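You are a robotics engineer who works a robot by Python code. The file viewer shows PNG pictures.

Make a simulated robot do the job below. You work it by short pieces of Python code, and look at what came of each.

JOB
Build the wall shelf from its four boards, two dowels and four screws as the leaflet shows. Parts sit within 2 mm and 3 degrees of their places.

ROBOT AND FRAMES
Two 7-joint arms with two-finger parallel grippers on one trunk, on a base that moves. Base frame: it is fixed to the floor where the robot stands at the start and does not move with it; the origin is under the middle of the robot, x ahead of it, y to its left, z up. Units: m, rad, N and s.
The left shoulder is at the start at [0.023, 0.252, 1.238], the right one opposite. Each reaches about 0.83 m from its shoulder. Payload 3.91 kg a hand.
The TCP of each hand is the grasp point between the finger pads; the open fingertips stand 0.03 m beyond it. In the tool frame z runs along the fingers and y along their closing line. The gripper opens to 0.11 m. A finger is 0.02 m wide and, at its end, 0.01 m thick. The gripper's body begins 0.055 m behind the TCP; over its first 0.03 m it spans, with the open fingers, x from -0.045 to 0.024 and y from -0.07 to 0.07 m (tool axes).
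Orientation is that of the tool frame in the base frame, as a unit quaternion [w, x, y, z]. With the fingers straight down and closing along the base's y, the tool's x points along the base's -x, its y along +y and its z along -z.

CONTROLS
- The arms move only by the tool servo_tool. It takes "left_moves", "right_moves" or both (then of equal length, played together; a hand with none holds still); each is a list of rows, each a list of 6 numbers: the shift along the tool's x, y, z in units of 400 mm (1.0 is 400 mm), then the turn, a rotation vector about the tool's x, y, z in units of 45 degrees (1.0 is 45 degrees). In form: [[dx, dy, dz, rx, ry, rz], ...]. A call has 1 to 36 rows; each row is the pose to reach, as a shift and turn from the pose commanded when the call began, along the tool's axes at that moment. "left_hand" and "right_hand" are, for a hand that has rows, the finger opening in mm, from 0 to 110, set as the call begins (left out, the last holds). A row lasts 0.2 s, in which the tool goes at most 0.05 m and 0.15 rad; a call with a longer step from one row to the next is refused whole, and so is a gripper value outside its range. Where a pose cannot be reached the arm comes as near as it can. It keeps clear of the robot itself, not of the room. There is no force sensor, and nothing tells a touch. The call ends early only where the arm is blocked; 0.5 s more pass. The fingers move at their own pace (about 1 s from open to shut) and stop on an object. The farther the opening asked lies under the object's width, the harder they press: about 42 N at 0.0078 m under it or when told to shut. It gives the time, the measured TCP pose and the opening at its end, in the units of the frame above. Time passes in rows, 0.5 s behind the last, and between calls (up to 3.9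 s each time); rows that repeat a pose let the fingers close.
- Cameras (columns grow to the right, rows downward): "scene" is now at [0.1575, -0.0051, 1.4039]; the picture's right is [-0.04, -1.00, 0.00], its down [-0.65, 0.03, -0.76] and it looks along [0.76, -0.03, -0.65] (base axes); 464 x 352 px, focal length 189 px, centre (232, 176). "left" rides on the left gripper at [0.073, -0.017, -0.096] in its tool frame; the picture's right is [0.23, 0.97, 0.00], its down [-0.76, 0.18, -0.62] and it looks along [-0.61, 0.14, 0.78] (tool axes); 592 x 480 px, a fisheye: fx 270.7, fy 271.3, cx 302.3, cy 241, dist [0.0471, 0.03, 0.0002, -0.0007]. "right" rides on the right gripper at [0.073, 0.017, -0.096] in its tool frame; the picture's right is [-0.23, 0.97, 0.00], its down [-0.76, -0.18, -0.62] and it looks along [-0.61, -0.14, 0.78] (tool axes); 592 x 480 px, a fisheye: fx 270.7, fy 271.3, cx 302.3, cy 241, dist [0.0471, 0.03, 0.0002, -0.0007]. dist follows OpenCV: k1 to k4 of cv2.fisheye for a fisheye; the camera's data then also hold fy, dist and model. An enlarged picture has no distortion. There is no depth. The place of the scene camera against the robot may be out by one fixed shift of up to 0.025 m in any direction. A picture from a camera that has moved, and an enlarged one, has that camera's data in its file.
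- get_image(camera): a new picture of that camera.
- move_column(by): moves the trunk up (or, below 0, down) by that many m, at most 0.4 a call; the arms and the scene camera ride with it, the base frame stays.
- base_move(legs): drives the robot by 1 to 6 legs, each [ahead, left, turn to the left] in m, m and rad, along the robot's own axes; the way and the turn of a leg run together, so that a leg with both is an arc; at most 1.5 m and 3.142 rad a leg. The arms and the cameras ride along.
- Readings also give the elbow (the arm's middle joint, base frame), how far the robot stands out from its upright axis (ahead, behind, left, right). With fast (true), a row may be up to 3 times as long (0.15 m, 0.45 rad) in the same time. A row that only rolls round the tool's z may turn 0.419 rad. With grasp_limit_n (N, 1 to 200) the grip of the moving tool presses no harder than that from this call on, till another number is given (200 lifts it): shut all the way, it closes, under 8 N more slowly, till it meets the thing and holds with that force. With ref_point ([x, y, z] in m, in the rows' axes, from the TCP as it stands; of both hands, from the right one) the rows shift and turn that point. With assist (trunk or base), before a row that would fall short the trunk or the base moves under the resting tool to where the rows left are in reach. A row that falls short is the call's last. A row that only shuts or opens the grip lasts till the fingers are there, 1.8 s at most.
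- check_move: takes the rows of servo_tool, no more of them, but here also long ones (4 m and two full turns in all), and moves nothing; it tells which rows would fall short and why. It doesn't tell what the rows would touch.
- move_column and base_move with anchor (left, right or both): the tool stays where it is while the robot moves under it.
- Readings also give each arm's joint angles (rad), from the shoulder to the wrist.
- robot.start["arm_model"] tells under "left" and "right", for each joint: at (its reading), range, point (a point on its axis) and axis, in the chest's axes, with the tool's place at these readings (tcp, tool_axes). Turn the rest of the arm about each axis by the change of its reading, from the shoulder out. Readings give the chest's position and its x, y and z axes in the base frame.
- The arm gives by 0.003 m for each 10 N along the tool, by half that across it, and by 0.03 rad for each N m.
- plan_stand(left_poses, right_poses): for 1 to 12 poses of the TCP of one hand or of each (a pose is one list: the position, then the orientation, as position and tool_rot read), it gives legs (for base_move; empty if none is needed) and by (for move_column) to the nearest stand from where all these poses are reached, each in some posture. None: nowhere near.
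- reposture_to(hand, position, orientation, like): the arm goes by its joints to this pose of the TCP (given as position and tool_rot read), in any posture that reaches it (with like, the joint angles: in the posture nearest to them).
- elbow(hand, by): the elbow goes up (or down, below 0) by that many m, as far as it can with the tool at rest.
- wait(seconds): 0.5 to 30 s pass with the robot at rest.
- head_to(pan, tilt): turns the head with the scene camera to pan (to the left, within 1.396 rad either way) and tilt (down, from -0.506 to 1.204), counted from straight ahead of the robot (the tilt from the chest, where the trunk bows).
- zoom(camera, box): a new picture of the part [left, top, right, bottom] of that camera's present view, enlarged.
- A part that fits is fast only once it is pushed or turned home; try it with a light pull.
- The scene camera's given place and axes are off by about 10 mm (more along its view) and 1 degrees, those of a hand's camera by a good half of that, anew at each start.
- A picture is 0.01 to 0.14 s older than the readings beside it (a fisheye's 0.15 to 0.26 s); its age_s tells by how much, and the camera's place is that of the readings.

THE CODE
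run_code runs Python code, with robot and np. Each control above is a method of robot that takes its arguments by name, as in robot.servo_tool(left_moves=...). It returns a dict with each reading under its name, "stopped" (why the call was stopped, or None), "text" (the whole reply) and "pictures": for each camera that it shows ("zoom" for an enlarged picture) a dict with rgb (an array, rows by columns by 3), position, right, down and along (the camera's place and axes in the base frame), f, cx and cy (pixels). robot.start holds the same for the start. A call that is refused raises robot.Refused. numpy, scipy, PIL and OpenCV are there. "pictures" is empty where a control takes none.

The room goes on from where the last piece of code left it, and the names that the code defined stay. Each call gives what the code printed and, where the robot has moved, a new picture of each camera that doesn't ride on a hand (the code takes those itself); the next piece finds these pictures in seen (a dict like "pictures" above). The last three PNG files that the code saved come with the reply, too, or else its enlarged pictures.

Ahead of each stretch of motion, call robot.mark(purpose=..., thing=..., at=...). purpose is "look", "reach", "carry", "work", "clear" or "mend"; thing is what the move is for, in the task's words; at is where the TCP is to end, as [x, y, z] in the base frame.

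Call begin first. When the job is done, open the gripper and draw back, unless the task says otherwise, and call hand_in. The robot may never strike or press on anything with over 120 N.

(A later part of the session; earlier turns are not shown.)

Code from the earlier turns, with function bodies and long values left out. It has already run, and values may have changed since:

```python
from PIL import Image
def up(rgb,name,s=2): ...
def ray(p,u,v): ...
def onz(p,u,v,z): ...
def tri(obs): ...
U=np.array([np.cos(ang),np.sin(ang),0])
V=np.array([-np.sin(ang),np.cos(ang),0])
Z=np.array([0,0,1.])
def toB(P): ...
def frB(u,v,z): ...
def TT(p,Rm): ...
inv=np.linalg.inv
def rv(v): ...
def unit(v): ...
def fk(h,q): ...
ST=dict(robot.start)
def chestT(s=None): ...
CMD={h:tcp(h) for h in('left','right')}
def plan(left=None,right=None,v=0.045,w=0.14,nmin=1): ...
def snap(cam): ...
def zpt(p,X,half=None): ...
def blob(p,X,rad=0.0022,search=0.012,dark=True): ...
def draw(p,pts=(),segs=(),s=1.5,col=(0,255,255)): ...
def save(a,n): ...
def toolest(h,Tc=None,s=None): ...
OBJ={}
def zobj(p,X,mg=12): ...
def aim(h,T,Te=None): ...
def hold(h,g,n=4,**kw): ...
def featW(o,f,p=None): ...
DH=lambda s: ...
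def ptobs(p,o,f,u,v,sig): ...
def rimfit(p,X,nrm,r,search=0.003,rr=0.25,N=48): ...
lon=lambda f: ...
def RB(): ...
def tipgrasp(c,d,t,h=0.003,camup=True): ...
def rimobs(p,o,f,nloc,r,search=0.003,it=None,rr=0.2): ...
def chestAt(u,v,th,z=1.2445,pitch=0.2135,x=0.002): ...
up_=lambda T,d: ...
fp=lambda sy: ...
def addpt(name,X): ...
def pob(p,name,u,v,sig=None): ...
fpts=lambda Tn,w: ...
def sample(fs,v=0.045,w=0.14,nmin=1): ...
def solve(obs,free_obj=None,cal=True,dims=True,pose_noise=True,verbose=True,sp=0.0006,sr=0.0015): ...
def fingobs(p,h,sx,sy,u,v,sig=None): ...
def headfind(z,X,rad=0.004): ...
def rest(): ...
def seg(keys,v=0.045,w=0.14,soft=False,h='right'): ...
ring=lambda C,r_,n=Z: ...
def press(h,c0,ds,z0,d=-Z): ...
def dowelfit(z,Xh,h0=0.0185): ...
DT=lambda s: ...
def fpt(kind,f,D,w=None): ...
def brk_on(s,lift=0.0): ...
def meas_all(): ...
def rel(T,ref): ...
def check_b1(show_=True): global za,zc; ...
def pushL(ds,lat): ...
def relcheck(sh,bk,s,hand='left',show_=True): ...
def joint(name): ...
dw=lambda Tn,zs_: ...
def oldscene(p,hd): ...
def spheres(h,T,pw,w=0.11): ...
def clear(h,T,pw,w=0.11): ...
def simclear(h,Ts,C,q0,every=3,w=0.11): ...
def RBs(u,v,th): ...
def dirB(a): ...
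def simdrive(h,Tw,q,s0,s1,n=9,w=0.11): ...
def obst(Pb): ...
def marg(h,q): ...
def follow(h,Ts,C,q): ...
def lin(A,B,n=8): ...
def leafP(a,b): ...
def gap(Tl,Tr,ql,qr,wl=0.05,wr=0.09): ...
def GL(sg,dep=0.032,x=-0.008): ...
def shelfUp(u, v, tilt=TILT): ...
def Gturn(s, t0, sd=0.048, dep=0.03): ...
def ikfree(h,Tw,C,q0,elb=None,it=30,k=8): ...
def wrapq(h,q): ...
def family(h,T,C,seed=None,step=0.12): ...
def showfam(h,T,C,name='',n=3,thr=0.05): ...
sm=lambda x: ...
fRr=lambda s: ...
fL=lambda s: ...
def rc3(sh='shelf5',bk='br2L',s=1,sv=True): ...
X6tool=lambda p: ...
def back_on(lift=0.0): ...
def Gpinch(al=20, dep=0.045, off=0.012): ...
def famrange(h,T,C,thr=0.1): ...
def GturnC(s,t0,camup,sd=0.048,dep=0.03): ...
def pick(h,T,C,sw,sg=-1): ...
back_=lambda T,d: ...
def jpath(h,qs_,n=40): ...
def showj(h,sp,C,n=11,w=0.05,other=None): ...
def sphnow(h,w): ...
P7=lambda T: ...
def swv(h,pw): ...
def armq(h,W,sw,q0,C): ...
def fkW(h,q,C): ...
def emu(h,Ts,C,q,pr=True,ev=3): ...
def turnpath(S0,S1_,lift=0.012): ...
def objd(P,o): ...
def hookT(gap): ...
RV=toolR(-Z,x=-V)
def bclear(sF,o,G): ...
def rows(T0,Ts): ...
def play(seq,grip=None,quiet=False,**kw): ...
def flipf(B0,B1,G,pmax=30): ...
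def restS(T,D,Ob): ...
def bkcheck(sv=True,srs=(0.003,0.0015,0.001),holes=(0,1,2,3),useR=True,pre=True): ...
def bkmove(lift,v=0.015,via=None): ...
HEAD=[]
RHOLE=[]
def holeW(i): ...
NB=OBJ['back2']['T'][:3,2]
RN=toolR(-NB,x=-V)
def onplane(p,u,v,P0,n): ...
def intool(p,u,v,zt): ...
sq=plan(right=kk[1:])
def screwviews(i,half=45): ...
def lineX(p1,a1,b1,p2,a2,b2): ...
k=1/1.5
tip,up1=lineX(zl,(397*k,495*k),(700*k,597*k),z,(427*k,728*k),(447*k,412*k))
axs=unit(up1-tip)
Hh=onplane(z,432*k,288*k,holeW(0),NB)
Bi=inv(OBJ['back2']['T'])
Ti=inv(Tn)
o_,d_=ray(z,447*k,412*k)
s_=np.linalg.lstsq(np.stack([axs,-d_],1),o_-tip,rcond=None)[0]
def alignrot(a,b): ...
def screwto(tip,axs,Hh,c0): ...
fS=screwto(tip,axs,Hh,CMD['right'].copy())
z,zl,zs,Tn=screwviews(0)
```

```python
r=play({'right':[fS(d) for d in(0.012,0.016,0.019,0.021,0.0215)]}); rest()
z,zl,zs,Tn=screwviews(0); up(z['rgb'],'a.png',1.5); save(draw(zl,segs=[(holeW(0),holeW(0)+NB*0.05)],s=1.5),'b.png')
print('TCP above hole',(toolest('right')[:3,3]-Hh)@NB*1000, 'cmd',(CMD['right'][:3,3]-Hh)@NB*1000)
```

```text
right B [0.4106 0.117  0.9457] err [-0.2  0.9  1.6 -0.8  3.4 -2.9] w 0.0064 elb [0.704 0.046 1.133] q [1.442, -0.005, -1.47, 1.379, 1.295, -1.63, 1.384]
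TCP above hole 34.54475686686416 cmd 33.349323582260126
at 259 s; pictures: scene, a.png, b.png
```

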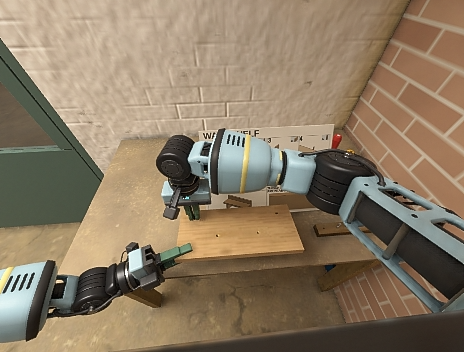

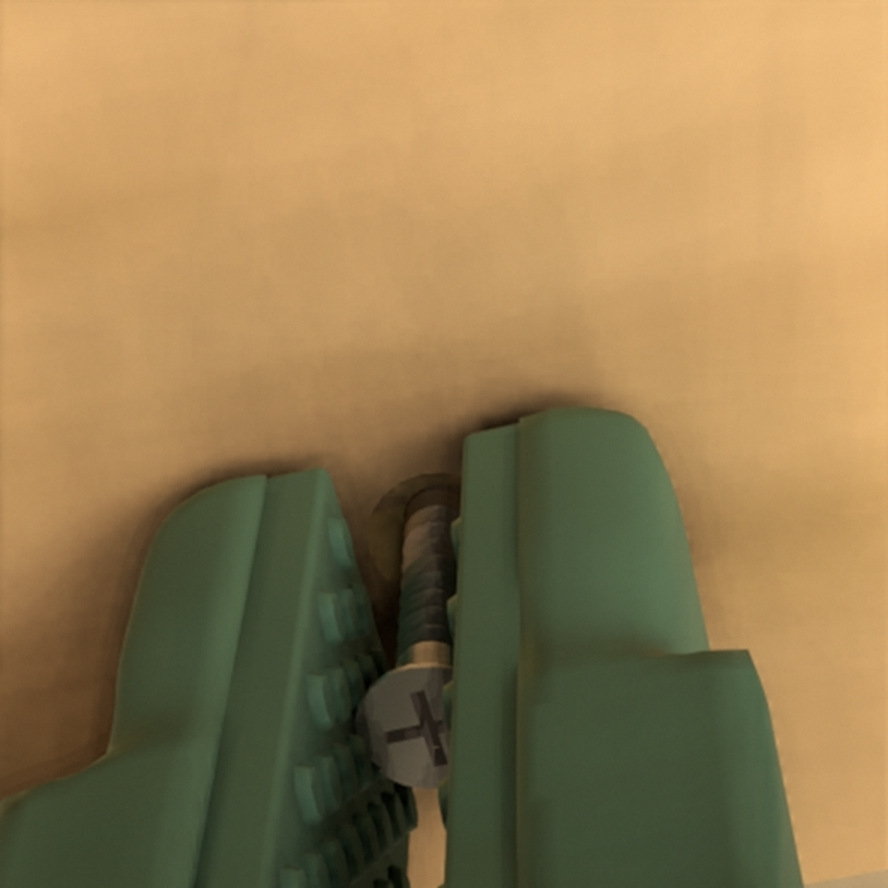

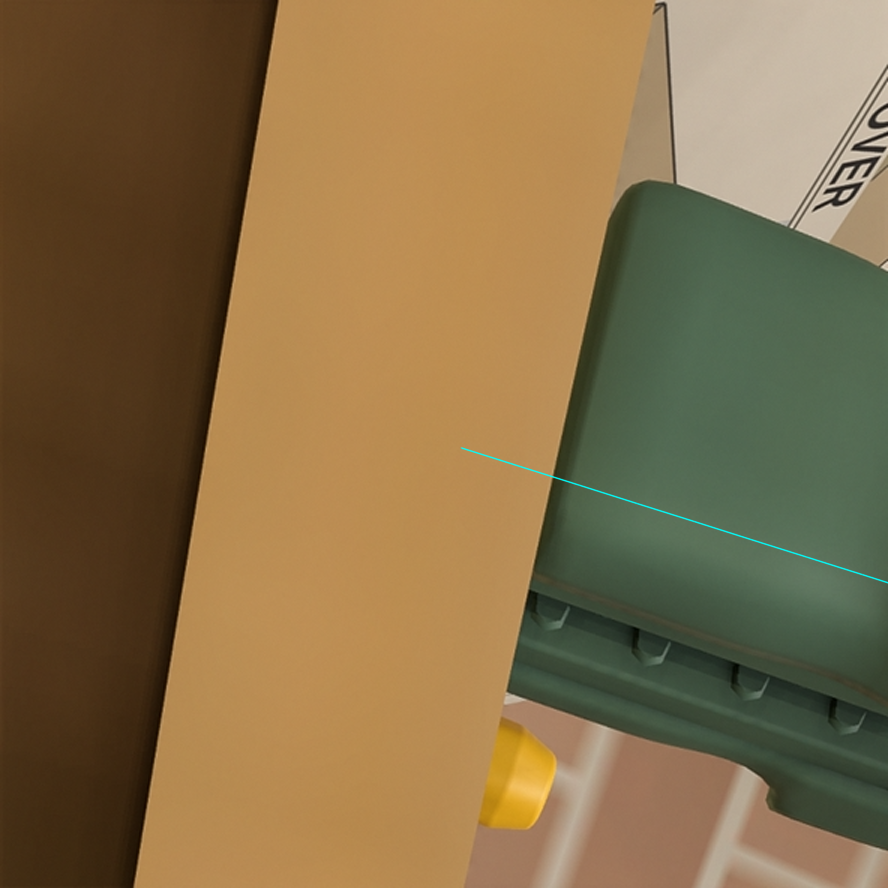

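```python
def release_and_next(j):
    c0=CMD['right']; robot.mark(purpose='clear',thing='screw',at=[float(x) for x in c0[:3,3]+NB*0.04])
    r=play({'right':[up_(c0,NB*0.001)]},grip={'right':22},quiet=True)
    Tg=TT(HEAD[j]*[1,1,0]+Z*0.8605,RV); Tg=aim('right',Tg,toolest('right')); u0=toB(c0[:3,3])[0]
    kk=[up_(c0,NB*0.035)]+([TT(frB(u0+0.07,0.11,1.0),c0[:3,:3])] if u0<0.6 else [])+[TT(frB(max(0.72,u0+0.09),0.10,0.99),RV),up_(Tg,Z*0.075-U*0.01),up_(Tg,0.03),Tg]
    robot.mark(purpose='reach',thing=['first','second','third','fourth'][j]+' screw',at=[float(x) for x in Tg[:3,3]])
    sq=plan(right=kk); print([toB(T[:3,3])[[0,2]].round(3).tolist() for T in sq['right']])
    r=play(sq); rest(); Rp=snap('right'); z=zpt(Rp,HEAD[j]-Z*0.008,45); save(draw(z,pts=[HEAD[j],RHOLE[j]],s=1.5),'a.png'); return z
z=release_and_next(1)
Lp=snap('left'); S=snap('scene'); zl=zpt(Lp,holeW(0)+NB*0.012,45); save(draw(zl,segs=[(holeW(0),holeW(0)+NB*0.02)],s=1.5),'b.png'); save(draw(zpt(S,holeW(0)+Z*0.01,16),pts=[holeW(0),holeW(0)+NB*0.02],s=2),'c.png')
```

```text
[[0.411, 0.962], [0.423, 0.991], [0.465, 0.997], [0.507, 1.006], [0.55, 1.011], [0.593, 1.011], [0.636, 1.008], [0.679, 1.0], [0.721, 0.99], [0.763, 0.981], [0.806, 0.973], [0.844, 0.954], [0.861, 0.914], [0.865, 0.885], [0.864, 0.868], [0.864, 0.862], [0.864, 0.862]]
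right B [0.8649 0.0977 0.8607] err [ 0.6  0.1 -0.9 -1.   0.9  1.3] w 0.022 elb [ 1.034 -0.134  1.161] q [1.18, 1.176, -1.428, 1.852, 1.232, -1.248, 0.728]
at 264 s; pictures: scene, a.png, b.png, c.png
```

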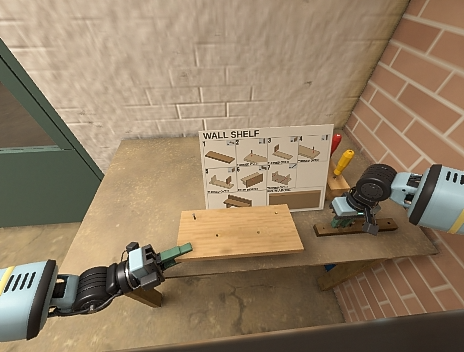

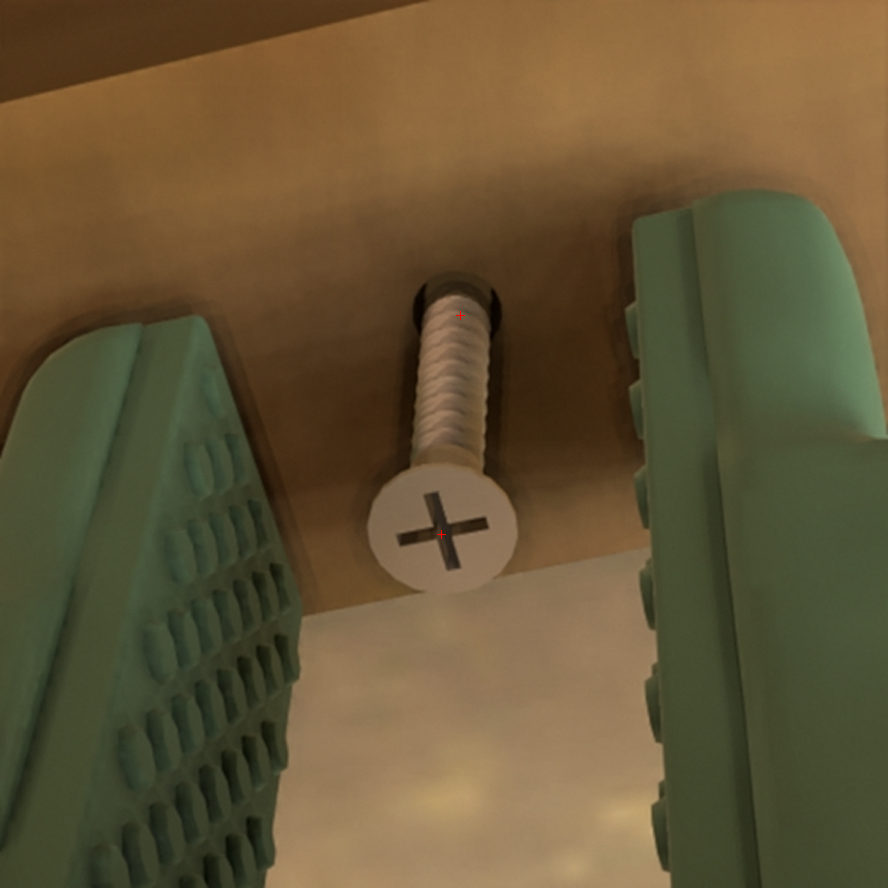

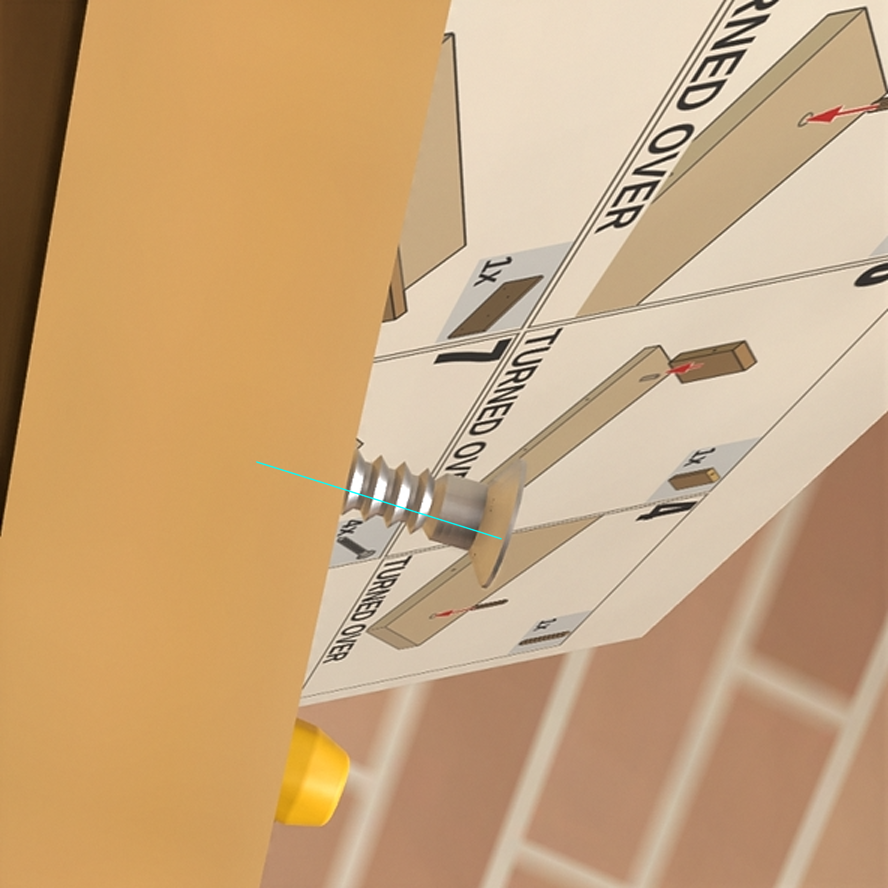

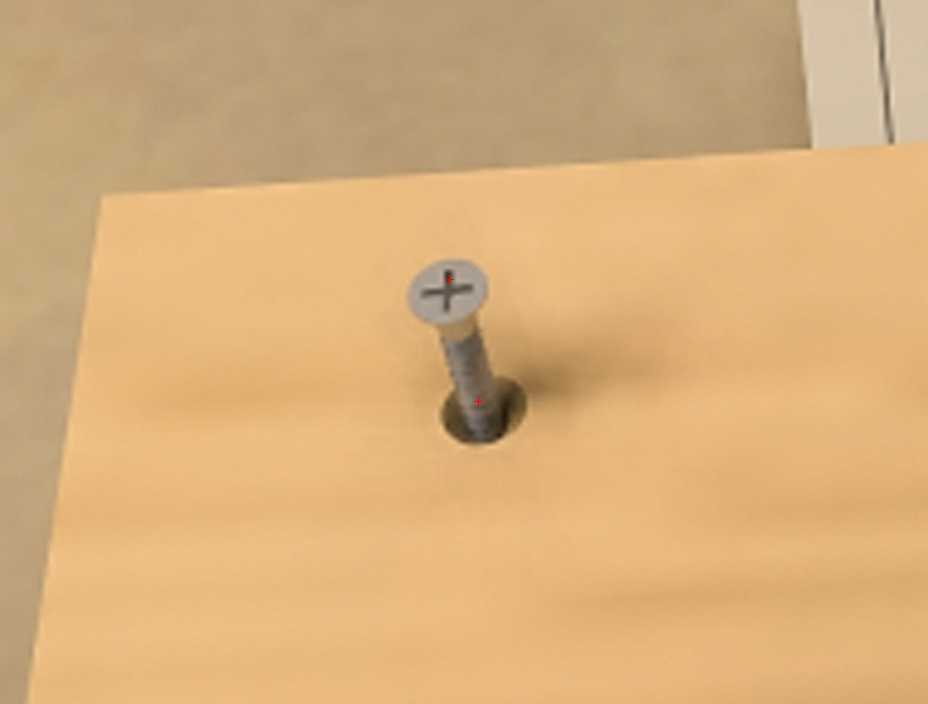

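```python
def grab_and_carry(j,i):
    nm=['first','second','third','fourth'][j]+' screw'
    r=hold('right',0,1,grasp_limit_n=15,quiet=True)
    if not 0.004<ST['right_width']<0.009: print('no grip',ST['right_width']); return
    c0=CMD['right']; ax_=unit(Z+V*0.05+U*0.015); Rh=rv(U*np.radians(2.5))@RN; Th=TT(holeW(i)+NB*0.012-Rh@np.array([0.0026,0.0005,0.055]),Rh); Th=aim('right',Th,toolest('right')); Hb=toB(Th[:3,3])
    kk=[up_(c0,ax_*0.028),up_(c0,ax_*0.06-U*0.004),TT(frB(toB(c0[:3,3])[0]-0.05,0.095,0.985),c0[:3,:3])]+([TT(frB(0.70,(Hb[1]+0.1)/2,1.005),Rh)] if Hb[0]<0.62 else [])+[up_(Th,NB*0.018+U*0.035),Th]
    robot.mark(purpose='carry',thing=nm,at=[float(x) for x in holeW(i)+NB*0.035])
    sq=plan(right=kk); tips=np.array([toB(T[:3,3]+T[:3,2]*0.056) for T in sq['right']]); print(tips[:,[0,2]].round(3).tolist())
    if tips[tips[:,0]<0.72,2].min()<0.92: print('too low'); return
    r=play(sq); rest(); z,zl,zs,Tn=screwviews(i)
    save(draw(z,pts=[holeW(i)],s=1.5),'a.png'); save(draw(zl,segs=[(holeW(i),holeW(i)+NB*0.05)],s=1.5),'b.png'); save(draw(zs,pts=[holeW(i)],s=2),'c.png'); return z,zl,zs,Tn
z,zl,zs,Tn=grab_and_carry(1,1)
```

```text
[[0.865, 0.823], [0.863, 0.857], [0.847, 0.896], [0.817, 0.927], [0.778, 0.944], [0.736, 0.947], [0.693, 0.95], [0.651, 0.956], [0.608, 0.961], [0.565, 0.961], [0.523, 0.952], [0.496, 0.939], [0.482, 0.932], [0.477, 0.929], [0.476, 0.929]]
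right B [0.4742 0.0623 0.9858] err [-1.   1.7  1.1 -2.6  3.2  4.3] w 0.0061 elb [0.781 0.046 1.143] q [1.464, 0.223, -1.438, 1.815, 1.361, -1.698, 1.578]
at 270 s; pictures: scene, a.png, b.png, c.png
```

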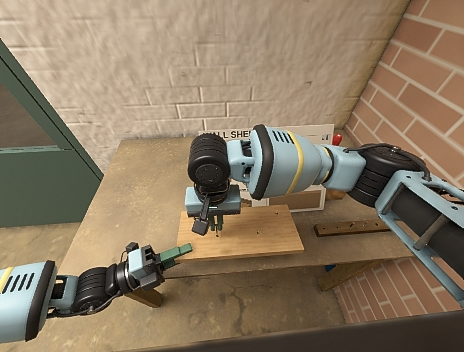

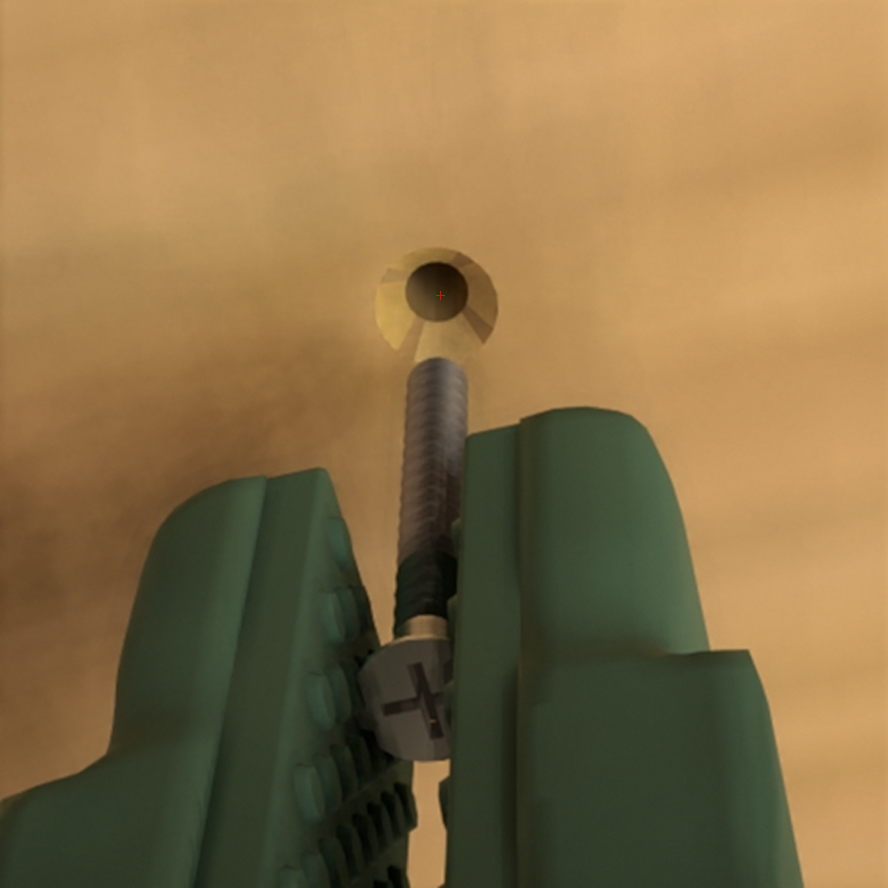

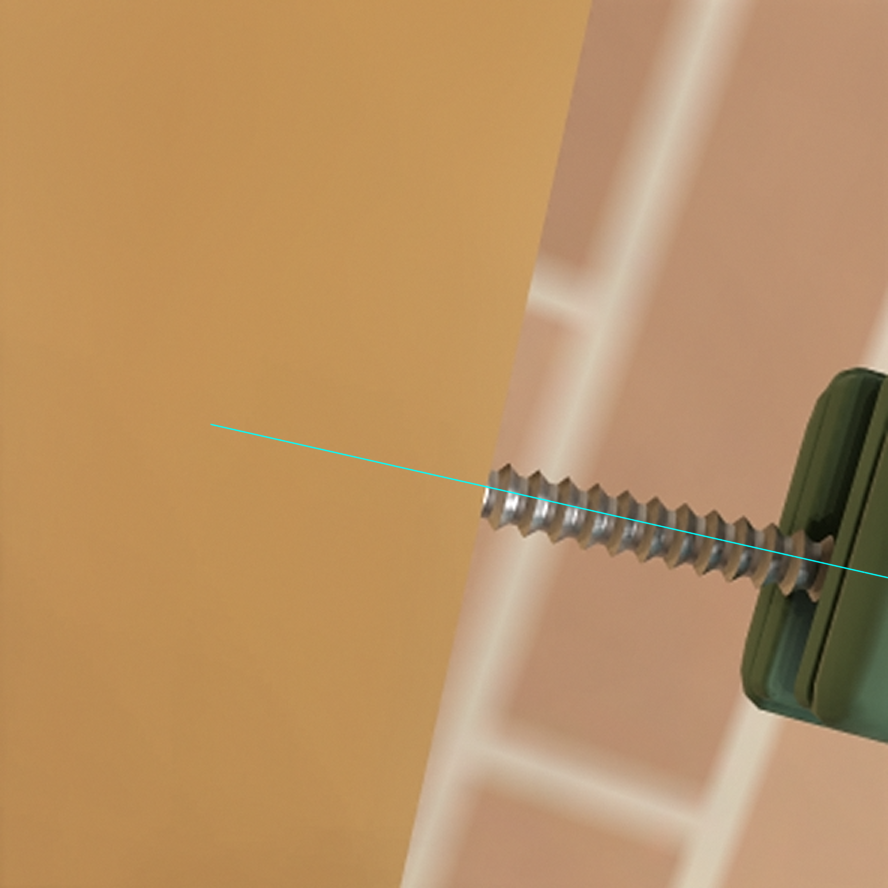

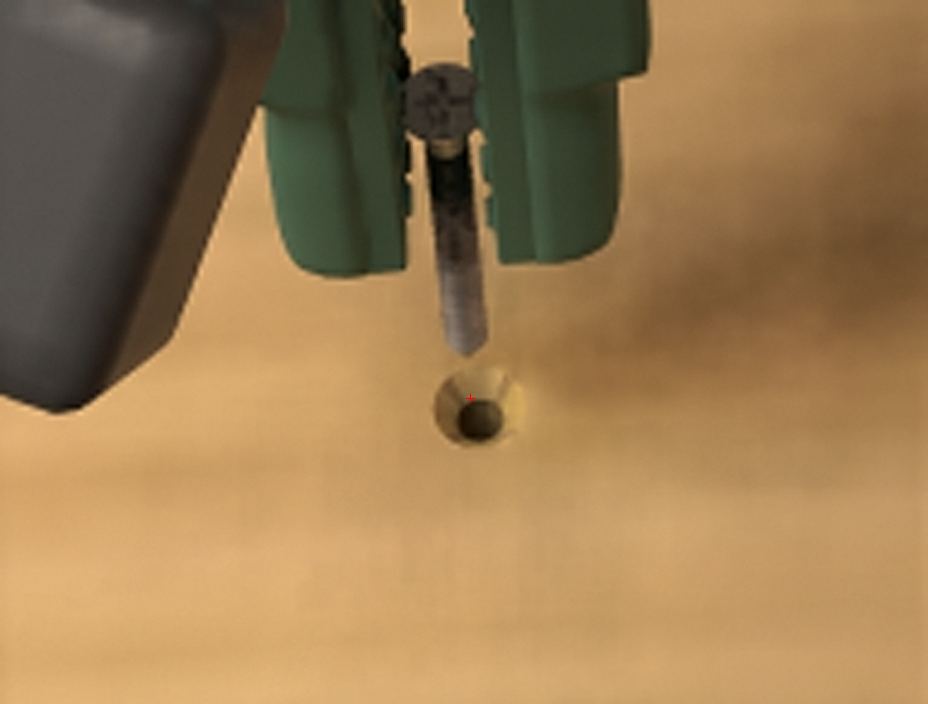

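```python
def insert(i,head,last,hole,la=None,lb=None,depth=0.0212):
    k=1/1.5; T=X6tool(z); Hd=T[:3,:3]@intool(z,head[0]*k,head[1]*k,0.0155)+T[:3,3]
    o_,d_=ray(z,last[0]*k,last[1]*k); b=(Hd-o_)@d_; t=b+np.sqrt(b*b-((Hd-o_)@(Hd-o_)-0.0355**2)); ax1=unit(Hd-(o_+d_*t))
    axs=ax1
    if la is not None:
        A,B_=lineX(zl,(la[0]*k,la[1]*k),(lb[0]*k,lb[1]*k),z,(head[0]*k,head[1]*k),(last[0]*k,last[1]*k)); ax2=unit(B_-A); axs=unit(ax1+ax2); print('axes',np.degrees(Bi[:3,:3]@ax1)[:2],np.degrees(Bi[:3,:3]@ax2)[:2])
    tip=Hd-axs*0.040; Hh=onplane(z,hole[0]*k,hole[1]*k,holeW(i),NB); d=Bi[:3,:3]@(tip-Hh); print('tip-hole',d*1000,'axis',np.degrees(Bi[:3,:3]@axs)[:2])
    if np.abs(d[:2]).max()>0.004: print('too far'); return
    fS=screwto(tip,axs,Hh,CMD['right'].copy())
    robot.mark(purpose='work',thing='screw (into its hole)',at=[float(x) for x in fS(0.02)[:3,3]])
    r=play({'right':lin(CMD['right'],fS(-0.005),2)+[fS(x) for x in(-0.001,0.003,0.008,0.013,0.017,0.020,depth)]}); rest()
    z2=screwviews(i)[0]; up(z2['rgb'],'a.png',1.5); print('short by',((toolest('right')[:3,3]-CMD['right'][:3,3])@NB*1000).round(1))
insert(1,(425,700),(437,388),(437,306),(495,497),(822,570))
```

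```text
axes [0.2911 0.4678] [0.1992 0.1514]
tip-hole [-0.7144 -1.7936 11.9485] axis [0.2452 0.3096]
right B [0.476  0.06   0.9538] err [ 0.3  1.3  2.2  0.1 -3.6  1.4] w 0.0061 elb [0.779 0.041 1.128] q [1.419, 0.223, -1.482, 1.801, 1.297, -1.662, 1.567]
short by 1.8
at 272 s; pictures: scene, a.png
```

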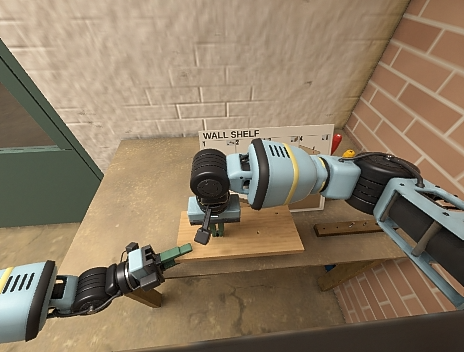

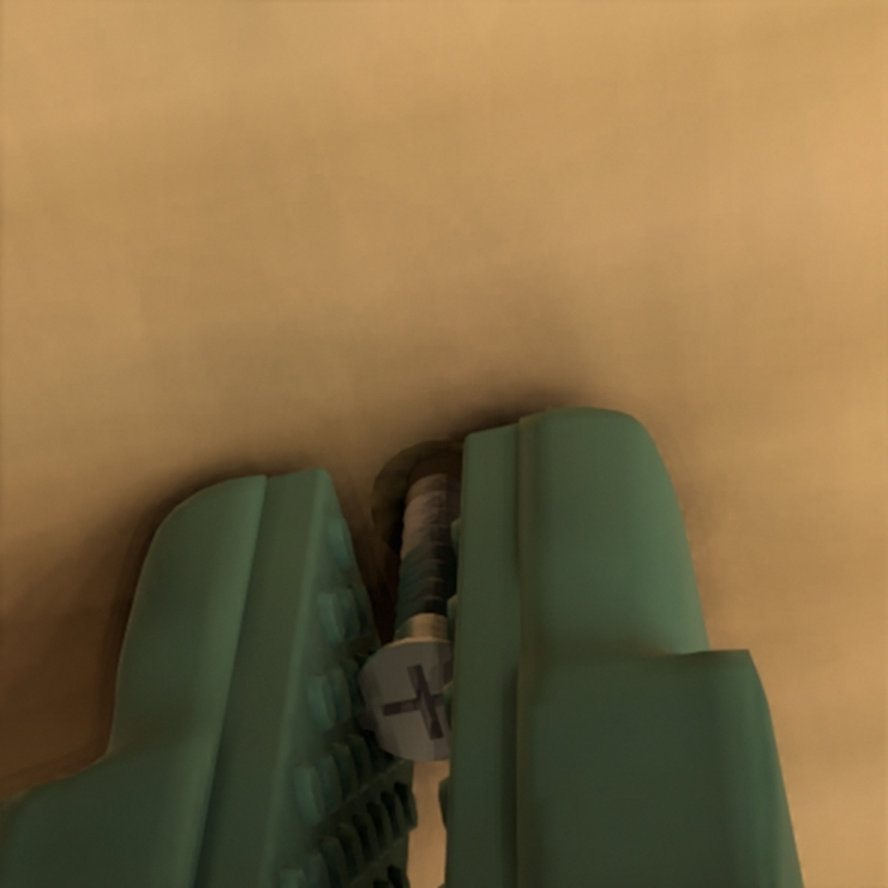

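```python
z=release_and_next(2); a1=np.array(Image.open('a.png'))
def headcheck(z,j):
    b=blob(z,HEAD[j],rad=0.0012,search=0.003)
    X=onz(z,b[0],b[1],0.8445); h=(inv(X6tool(z))@np.r_[X,1])[:3]*1000; print('head in tool',h.round(1)); return abs(h[0])<3 and abs(h[1])<2
S=snap('scene'); zz=zobj(S,[holeW(0)+NB*0.03,holeW(1),holeW(0)-U*0.02,holeW(1)+U*0.02],6); keep=draw(zz,pts=[holeW(0)+NB*0.0205,holeW(1)+NB*0.0205],s=2)
if headcheck(z,2):
    z,zl,zs,Tn=grab_and_carry(2,2); save(keep,'c.png')
```

```text
[[0.476, 0.97], [0.485, 0.999], [0.52, 1.0], [0.558, 1.001], [0.601, 1.003], [0.643, 1.0], [0.685, 0.995], [0.727, 0.989], [0.77, 0.985], [0.813, 0.982], [0.855, 0.974], [0.891, 0.952], [0.906, 0.912], [0.91, 0.882], [0.91, 0.866], [0.91, 0.86], [0.91, 0.859]]
right B [0.9089 0.0967 0.8591] err [-1.2  0.3 -0.2  1.9 -1.8 -3.5] w 0.0223 elb [ 1.047 -0.154  1.175] q [1.192, 1.25, -1.459, 1.791, 1.283, -1.178, 0.609]
head in tool [-0.7  0.4 13.5]
[[0.91, 0.82], [0.908, 0.853], [0.895, 0.891], [0.867, 0.921], [0.834, 0.945], [0.794, 0.952], [0.753, 0.951], [0.712, 0.949], [0.672, 0.951], [0.632, 0.952], [0.606, 0.941], [0.592, 0.933], [0.587, 0.931], [0.586, 0.93]]
right B [0.587  0.0619 0.9861] err [ 1.   1.1 -0.2  0.1 -1.3 -3.3] w 0.0064 elb [0.887 0.013 1.15 ] q [1.447, 0.56, -1.408, 2.051, 1.388, -1.689, 1.48]
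at 282 s; pictures: scene, a.png, b.png, c.png
```

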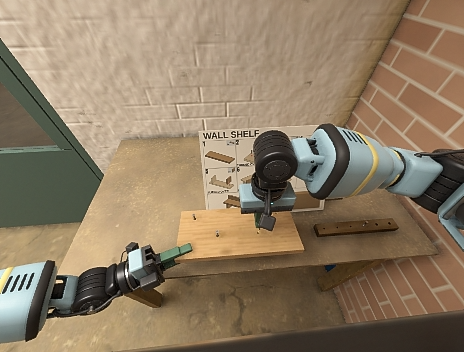

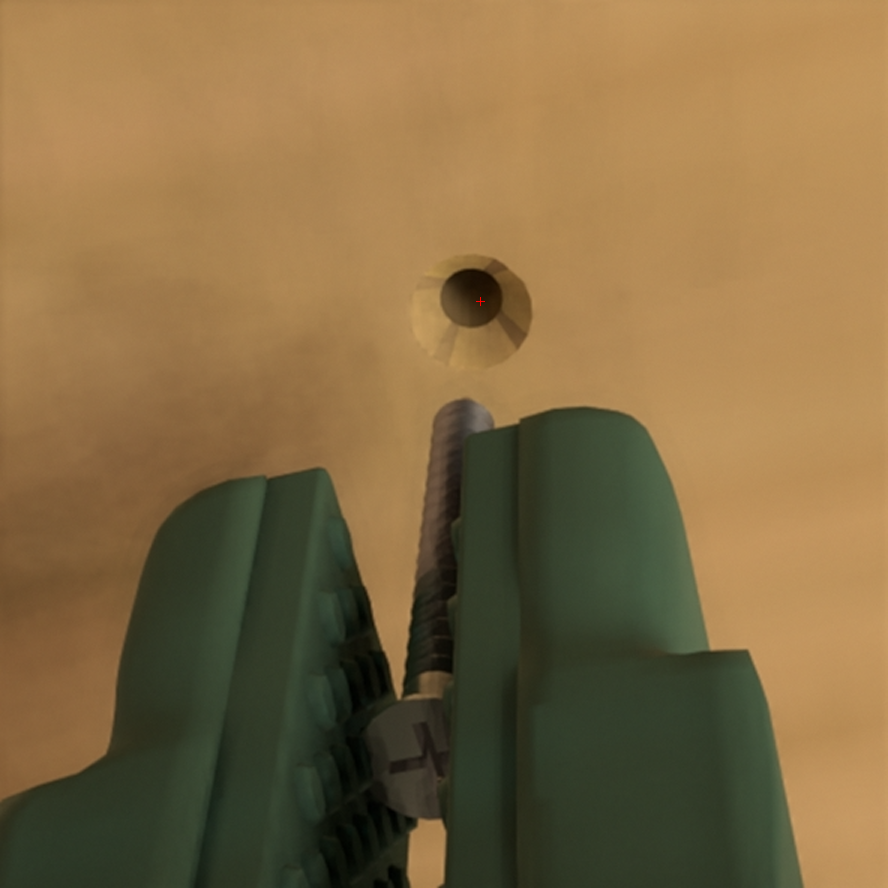

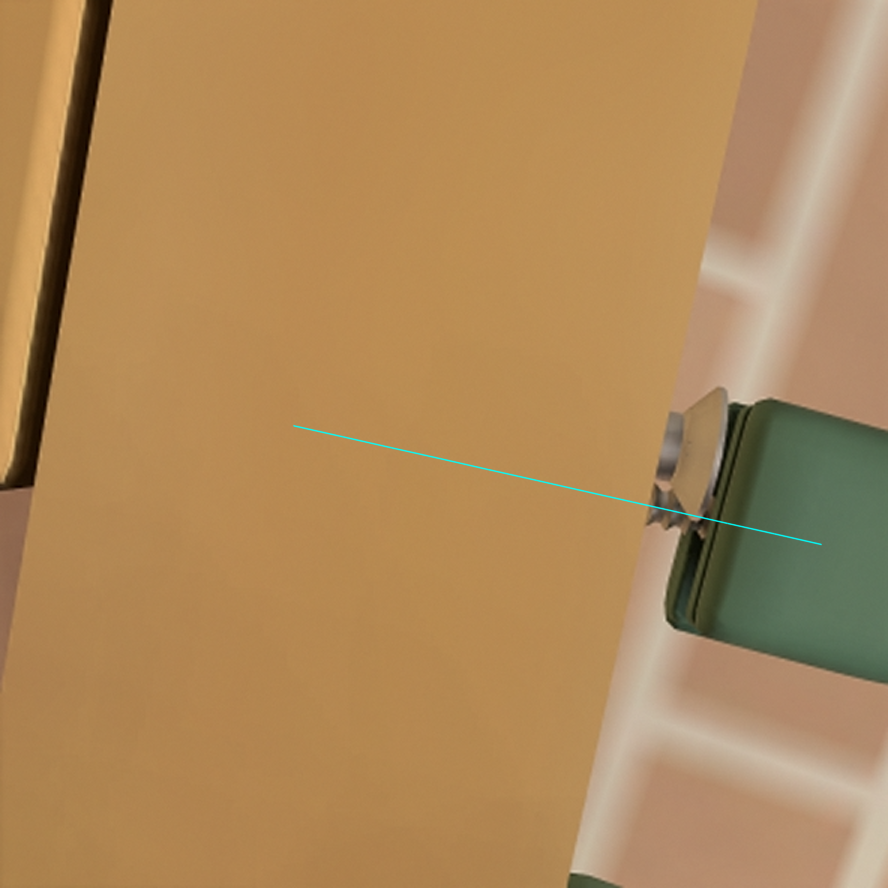

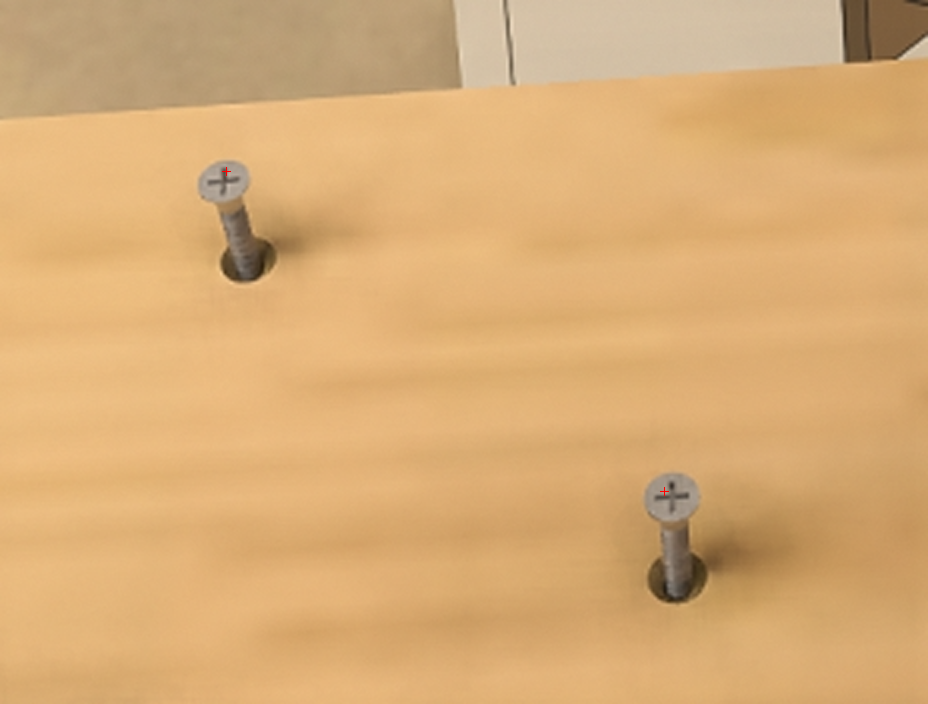

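```python
def insert(i,head,last,hole,zt=0.0155,depth=0.0210):
    k=1/1.5; T=X6tool(z); hd=intool(z,head[0]*k,head[1]*k,zt); Hd=T[:3,:3]@hd+T[:3,3]
    o_,d_=ray(z,last[0]*k,last[1]*k); b=(Hd-o_)@d_; t=b+np.sqrt(b*b-((Hd-o_)@(Hd-o_)-0.0355**2)); axs=unit(Hd-(o_+d_*t))
    tip=Hd-axs*0.040; Hh=onplane(z,hole[0]*k,hole[1]*k,holeW(i),NB); d=Bi[:3,:3]@(tip-Hh); print('head',hd*1000,'tip-hole',d*1000,'axis',np.degrees(Bi[:3,:3]@axs)[:2])
    if np.abs(d[:2]).max()>0.004 or np.degrees(np.arccos(axs@NB))>5: print('too far'); return
    fS=screwto(tip,axs,Hh,CMD['right'].copy())
    robot.mark(purpose='work',thing='screw (into its hole)',at=[float(x) for x in fS(0.02)[:3,3]])
    r=play({'right':lin(CMD['right'],fS(-0.005),2)+[fS(x) for x in(-0.001,0.003,0.008,0.013,0.017,0.020,depth)]}); rest()
    z2=screwviews(i)[0]; up(z2['rgb'],'a.png',1.5); print('short by',((toolest('right')[:3,3]-CMD['right'][:3,3])@NB*1000).round(1))
insert(2,(430,758),(463,430),(472,311),zt=0.0140)
```

```text
head [-0.5828 -0.1099 14.    ] tip-hole [ 0.0934 -0.701  14.1067] axis [2.4779 0.6751]
right B [0.5842 0.056  0.9508] err [-0.  -0.3 -0.6  1.9  3.4 -4.2] w 0.0064 elb [0.879 0.014 1.139] q [1.415, 0.532, -1.489, 2.025, 1.307, -1.66, 1.489]
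short by -0.9
at 285 s; pictures: scene, a.png
```

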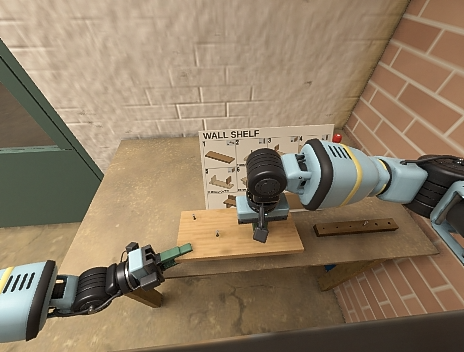

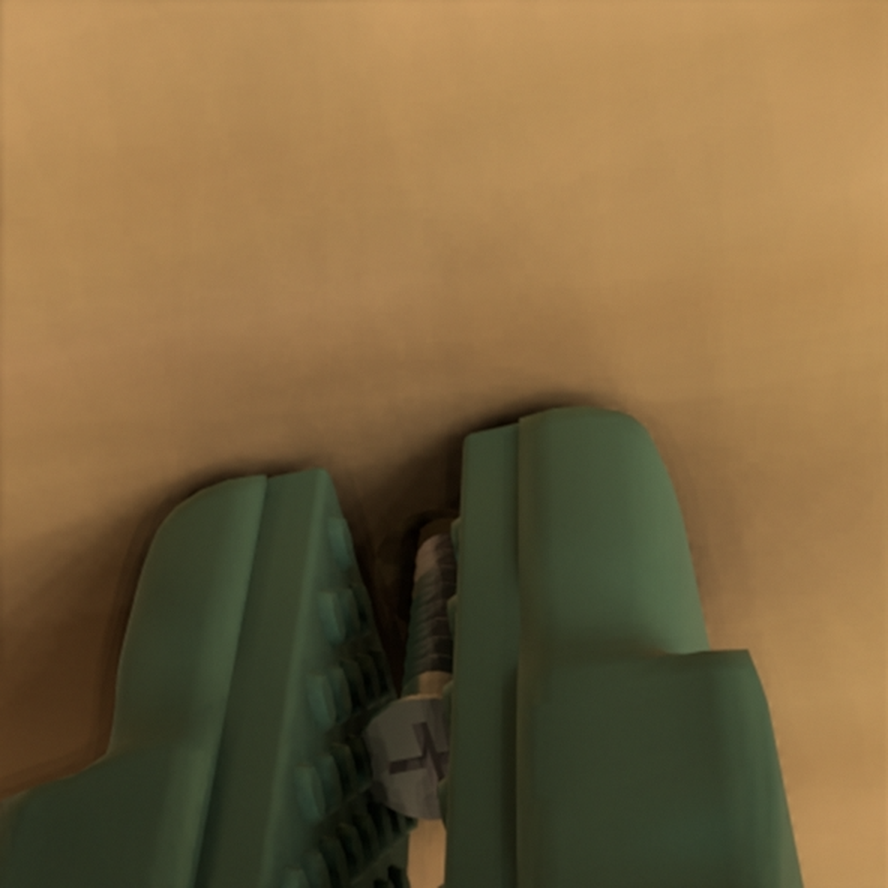

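```python
z=release_and_next(3)
S=snap('scene'); zz=zobj(S,[holeW(1)+NB*0.03,holeW(2),holeW(1)-U*0.02,holeW(2)+U*0.02],6); keep=draw(zz,pts=[holeW(2)+NB*0.0205,holeW(1)+NB*0.0205],s=2)
if headcheck(z,3):
    z,zl,zs,Tn=grab_and_carry(3,3); save(keep,'b.png')
```

```text
[[0.584, 0.969], [0.591, 0.998], [0.622, 1.003], [0.659, 1.0], [0.7, 0.994], [0.74, 0.988], [0.782, 0.987], [0.824, 0.987], [0.865, 0.985], [0.906, 0.976], [0.938, 0.952], [0.951, 0.912], [0.955, 0.883], [0.954, 0.868], [0.954, 0.862], [0.954, 0.861]]
right B [0.9549 0.0993 0.8621] err [ 0.9  0.6  0.7  0.9 -0.2 -0.7] w 0.0221 elb [ 1.052 -0.166  1.181] q [1.19, 1.299, -1.447, 1.703, 1.347, -1.155, 0.454]
head in tool [ 0.8  0.3 17. ]
[[0.955, 0.823], [0.952, 0.858], [0.934, 0.898], [0.904, 0.93], [0.868, 0.954], [0.826, 0.965], [0.782, 0.965], [0.739, 0.959], [0.698, 0.945], [0.67, 0.932], [0.655, 0.924], [0.65, 0.922], [0.649, 0.921]]
right B [0.6487 0.1208 0.9776] err [ 0.1  0.2  0.5  2.6 -2.8  2.3] w 0.0061 elb [ 0.921 -0.004  1.158] q [1.454, 0.684, -1.393, 1.901, 1.391, -1.651, 1.206]
at 295 s; pictures: scene, a.png, c.png, b.png
```

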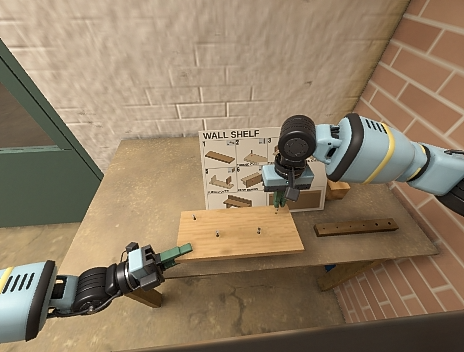

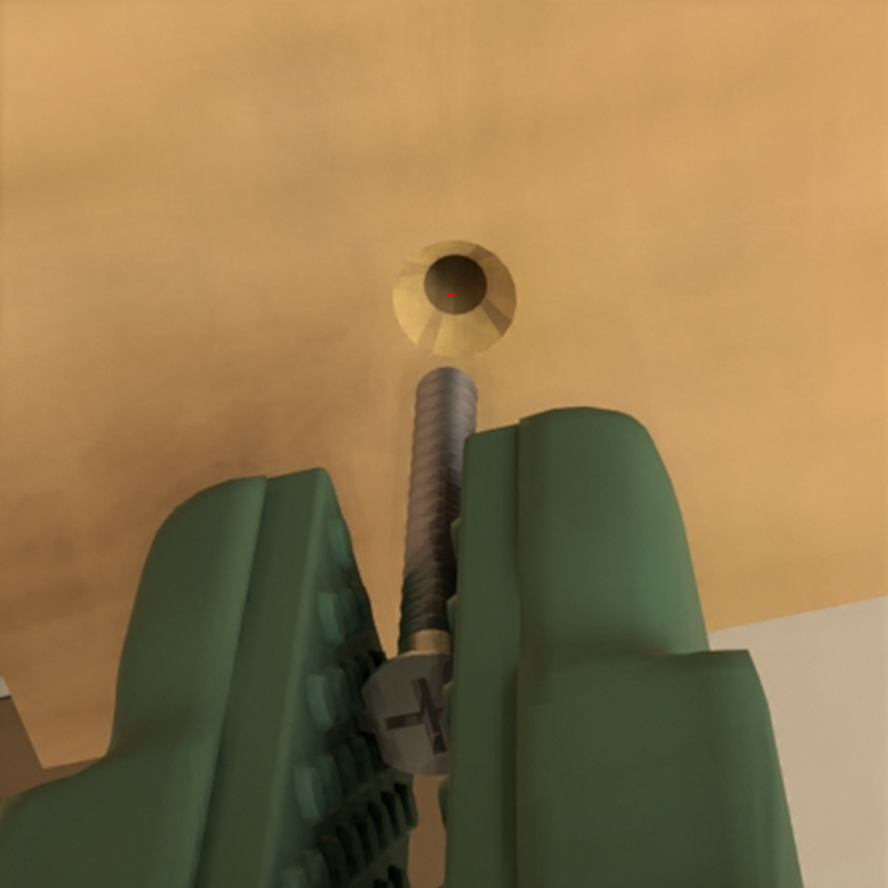

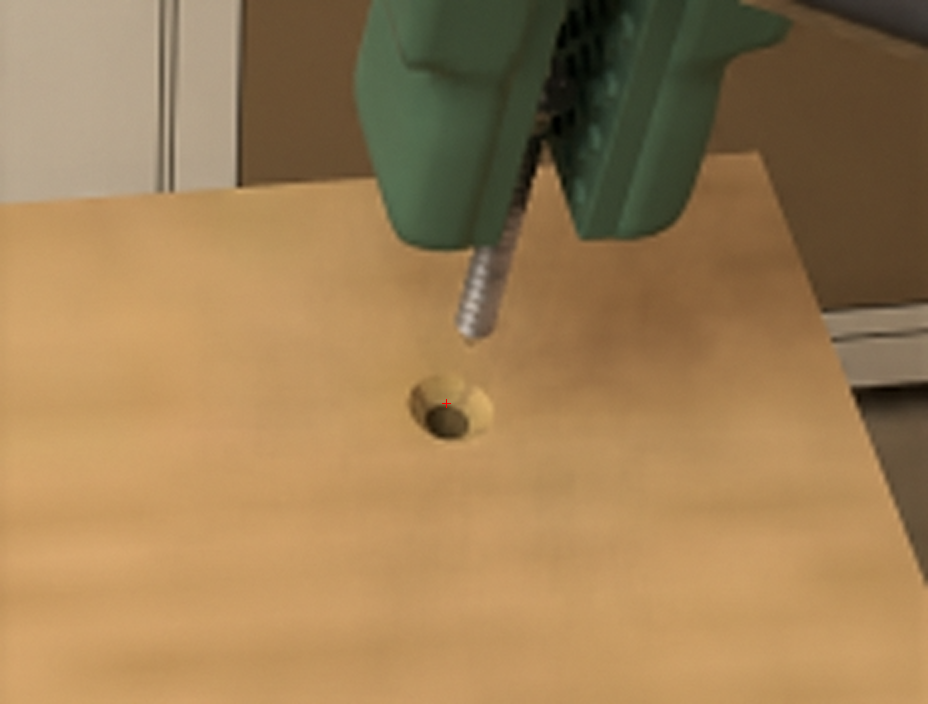

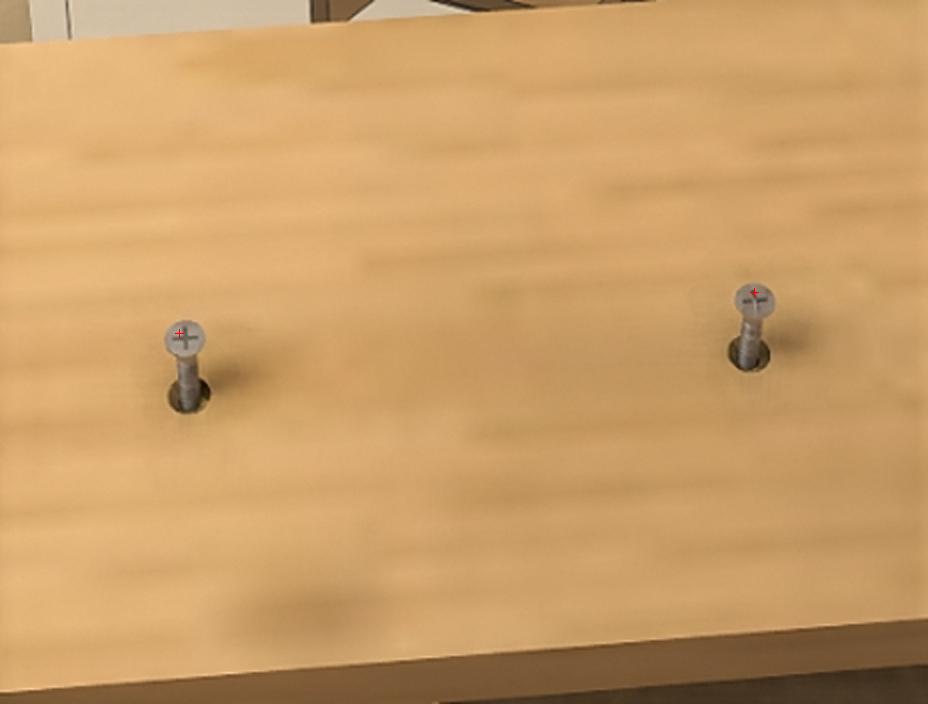

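```python
insert(3,(427,714),(446,398),(455,298),zt=0.0164)
S=snap('scene'); zy=zobj(S,[frB(0.914,0.27,0.87),frB(0.914,0.27,1.0),frB(0.914,0.355,1.0),frB(0.87,0.22,0.8)],5); up(zy['rgb'],'b.png',2.2)
C=chestT(); print(ST['chest position'])
for nm,v in(('yellow',0.27),('red',0.355)):
    for zt in(0.95,1.04):
        W=frB(0.914,v,zt+0.19); T_,p_,a_=fk('right',ST['right_joint angles']); sh=C[:3,:3]@p_[1]+C[:3,3]; print(nm,zt,np.linalg.norm(W-sh).round(3),toB(sh).round(3),np.linalg.norm(p_[3]-p_[1])+np.linalg.norm(p_[5]-p_[3]))
```

```text
head [ 0.6826 -0.0317 16.4   ] tip-hole [ 0.2622 -0.2284 10.4548] axis [0.819  0.5315]
right B [0.6474 0.1163 0.9487] err [-0.3 -0.1  2.8 -1.9 -1.5  1.2] w 0.0061 elb [ 0.919 -0.004  1.148] q [1.421, 0.674, -1.44, 1.888, 1.332, -1.606, 1.211]
short by 2.7
[0.5798, -0.6401, 1.2459]
yellow 0.95 0.576 [ 0.74  -0.27   1.242] 0.6427807087117636
yellow 1.04 0.567 [ 0.74  -0.27   1.242] 0.6427807087117636
red 0.95 0.656 [ 0.74  -0.27   1.242] 0.6427807087117636
red 1.04 0.648 [ 0.74  -0.27   1.242] 0.6427807087117636
at 297 s; pictures: scene, a.png, b.png
```

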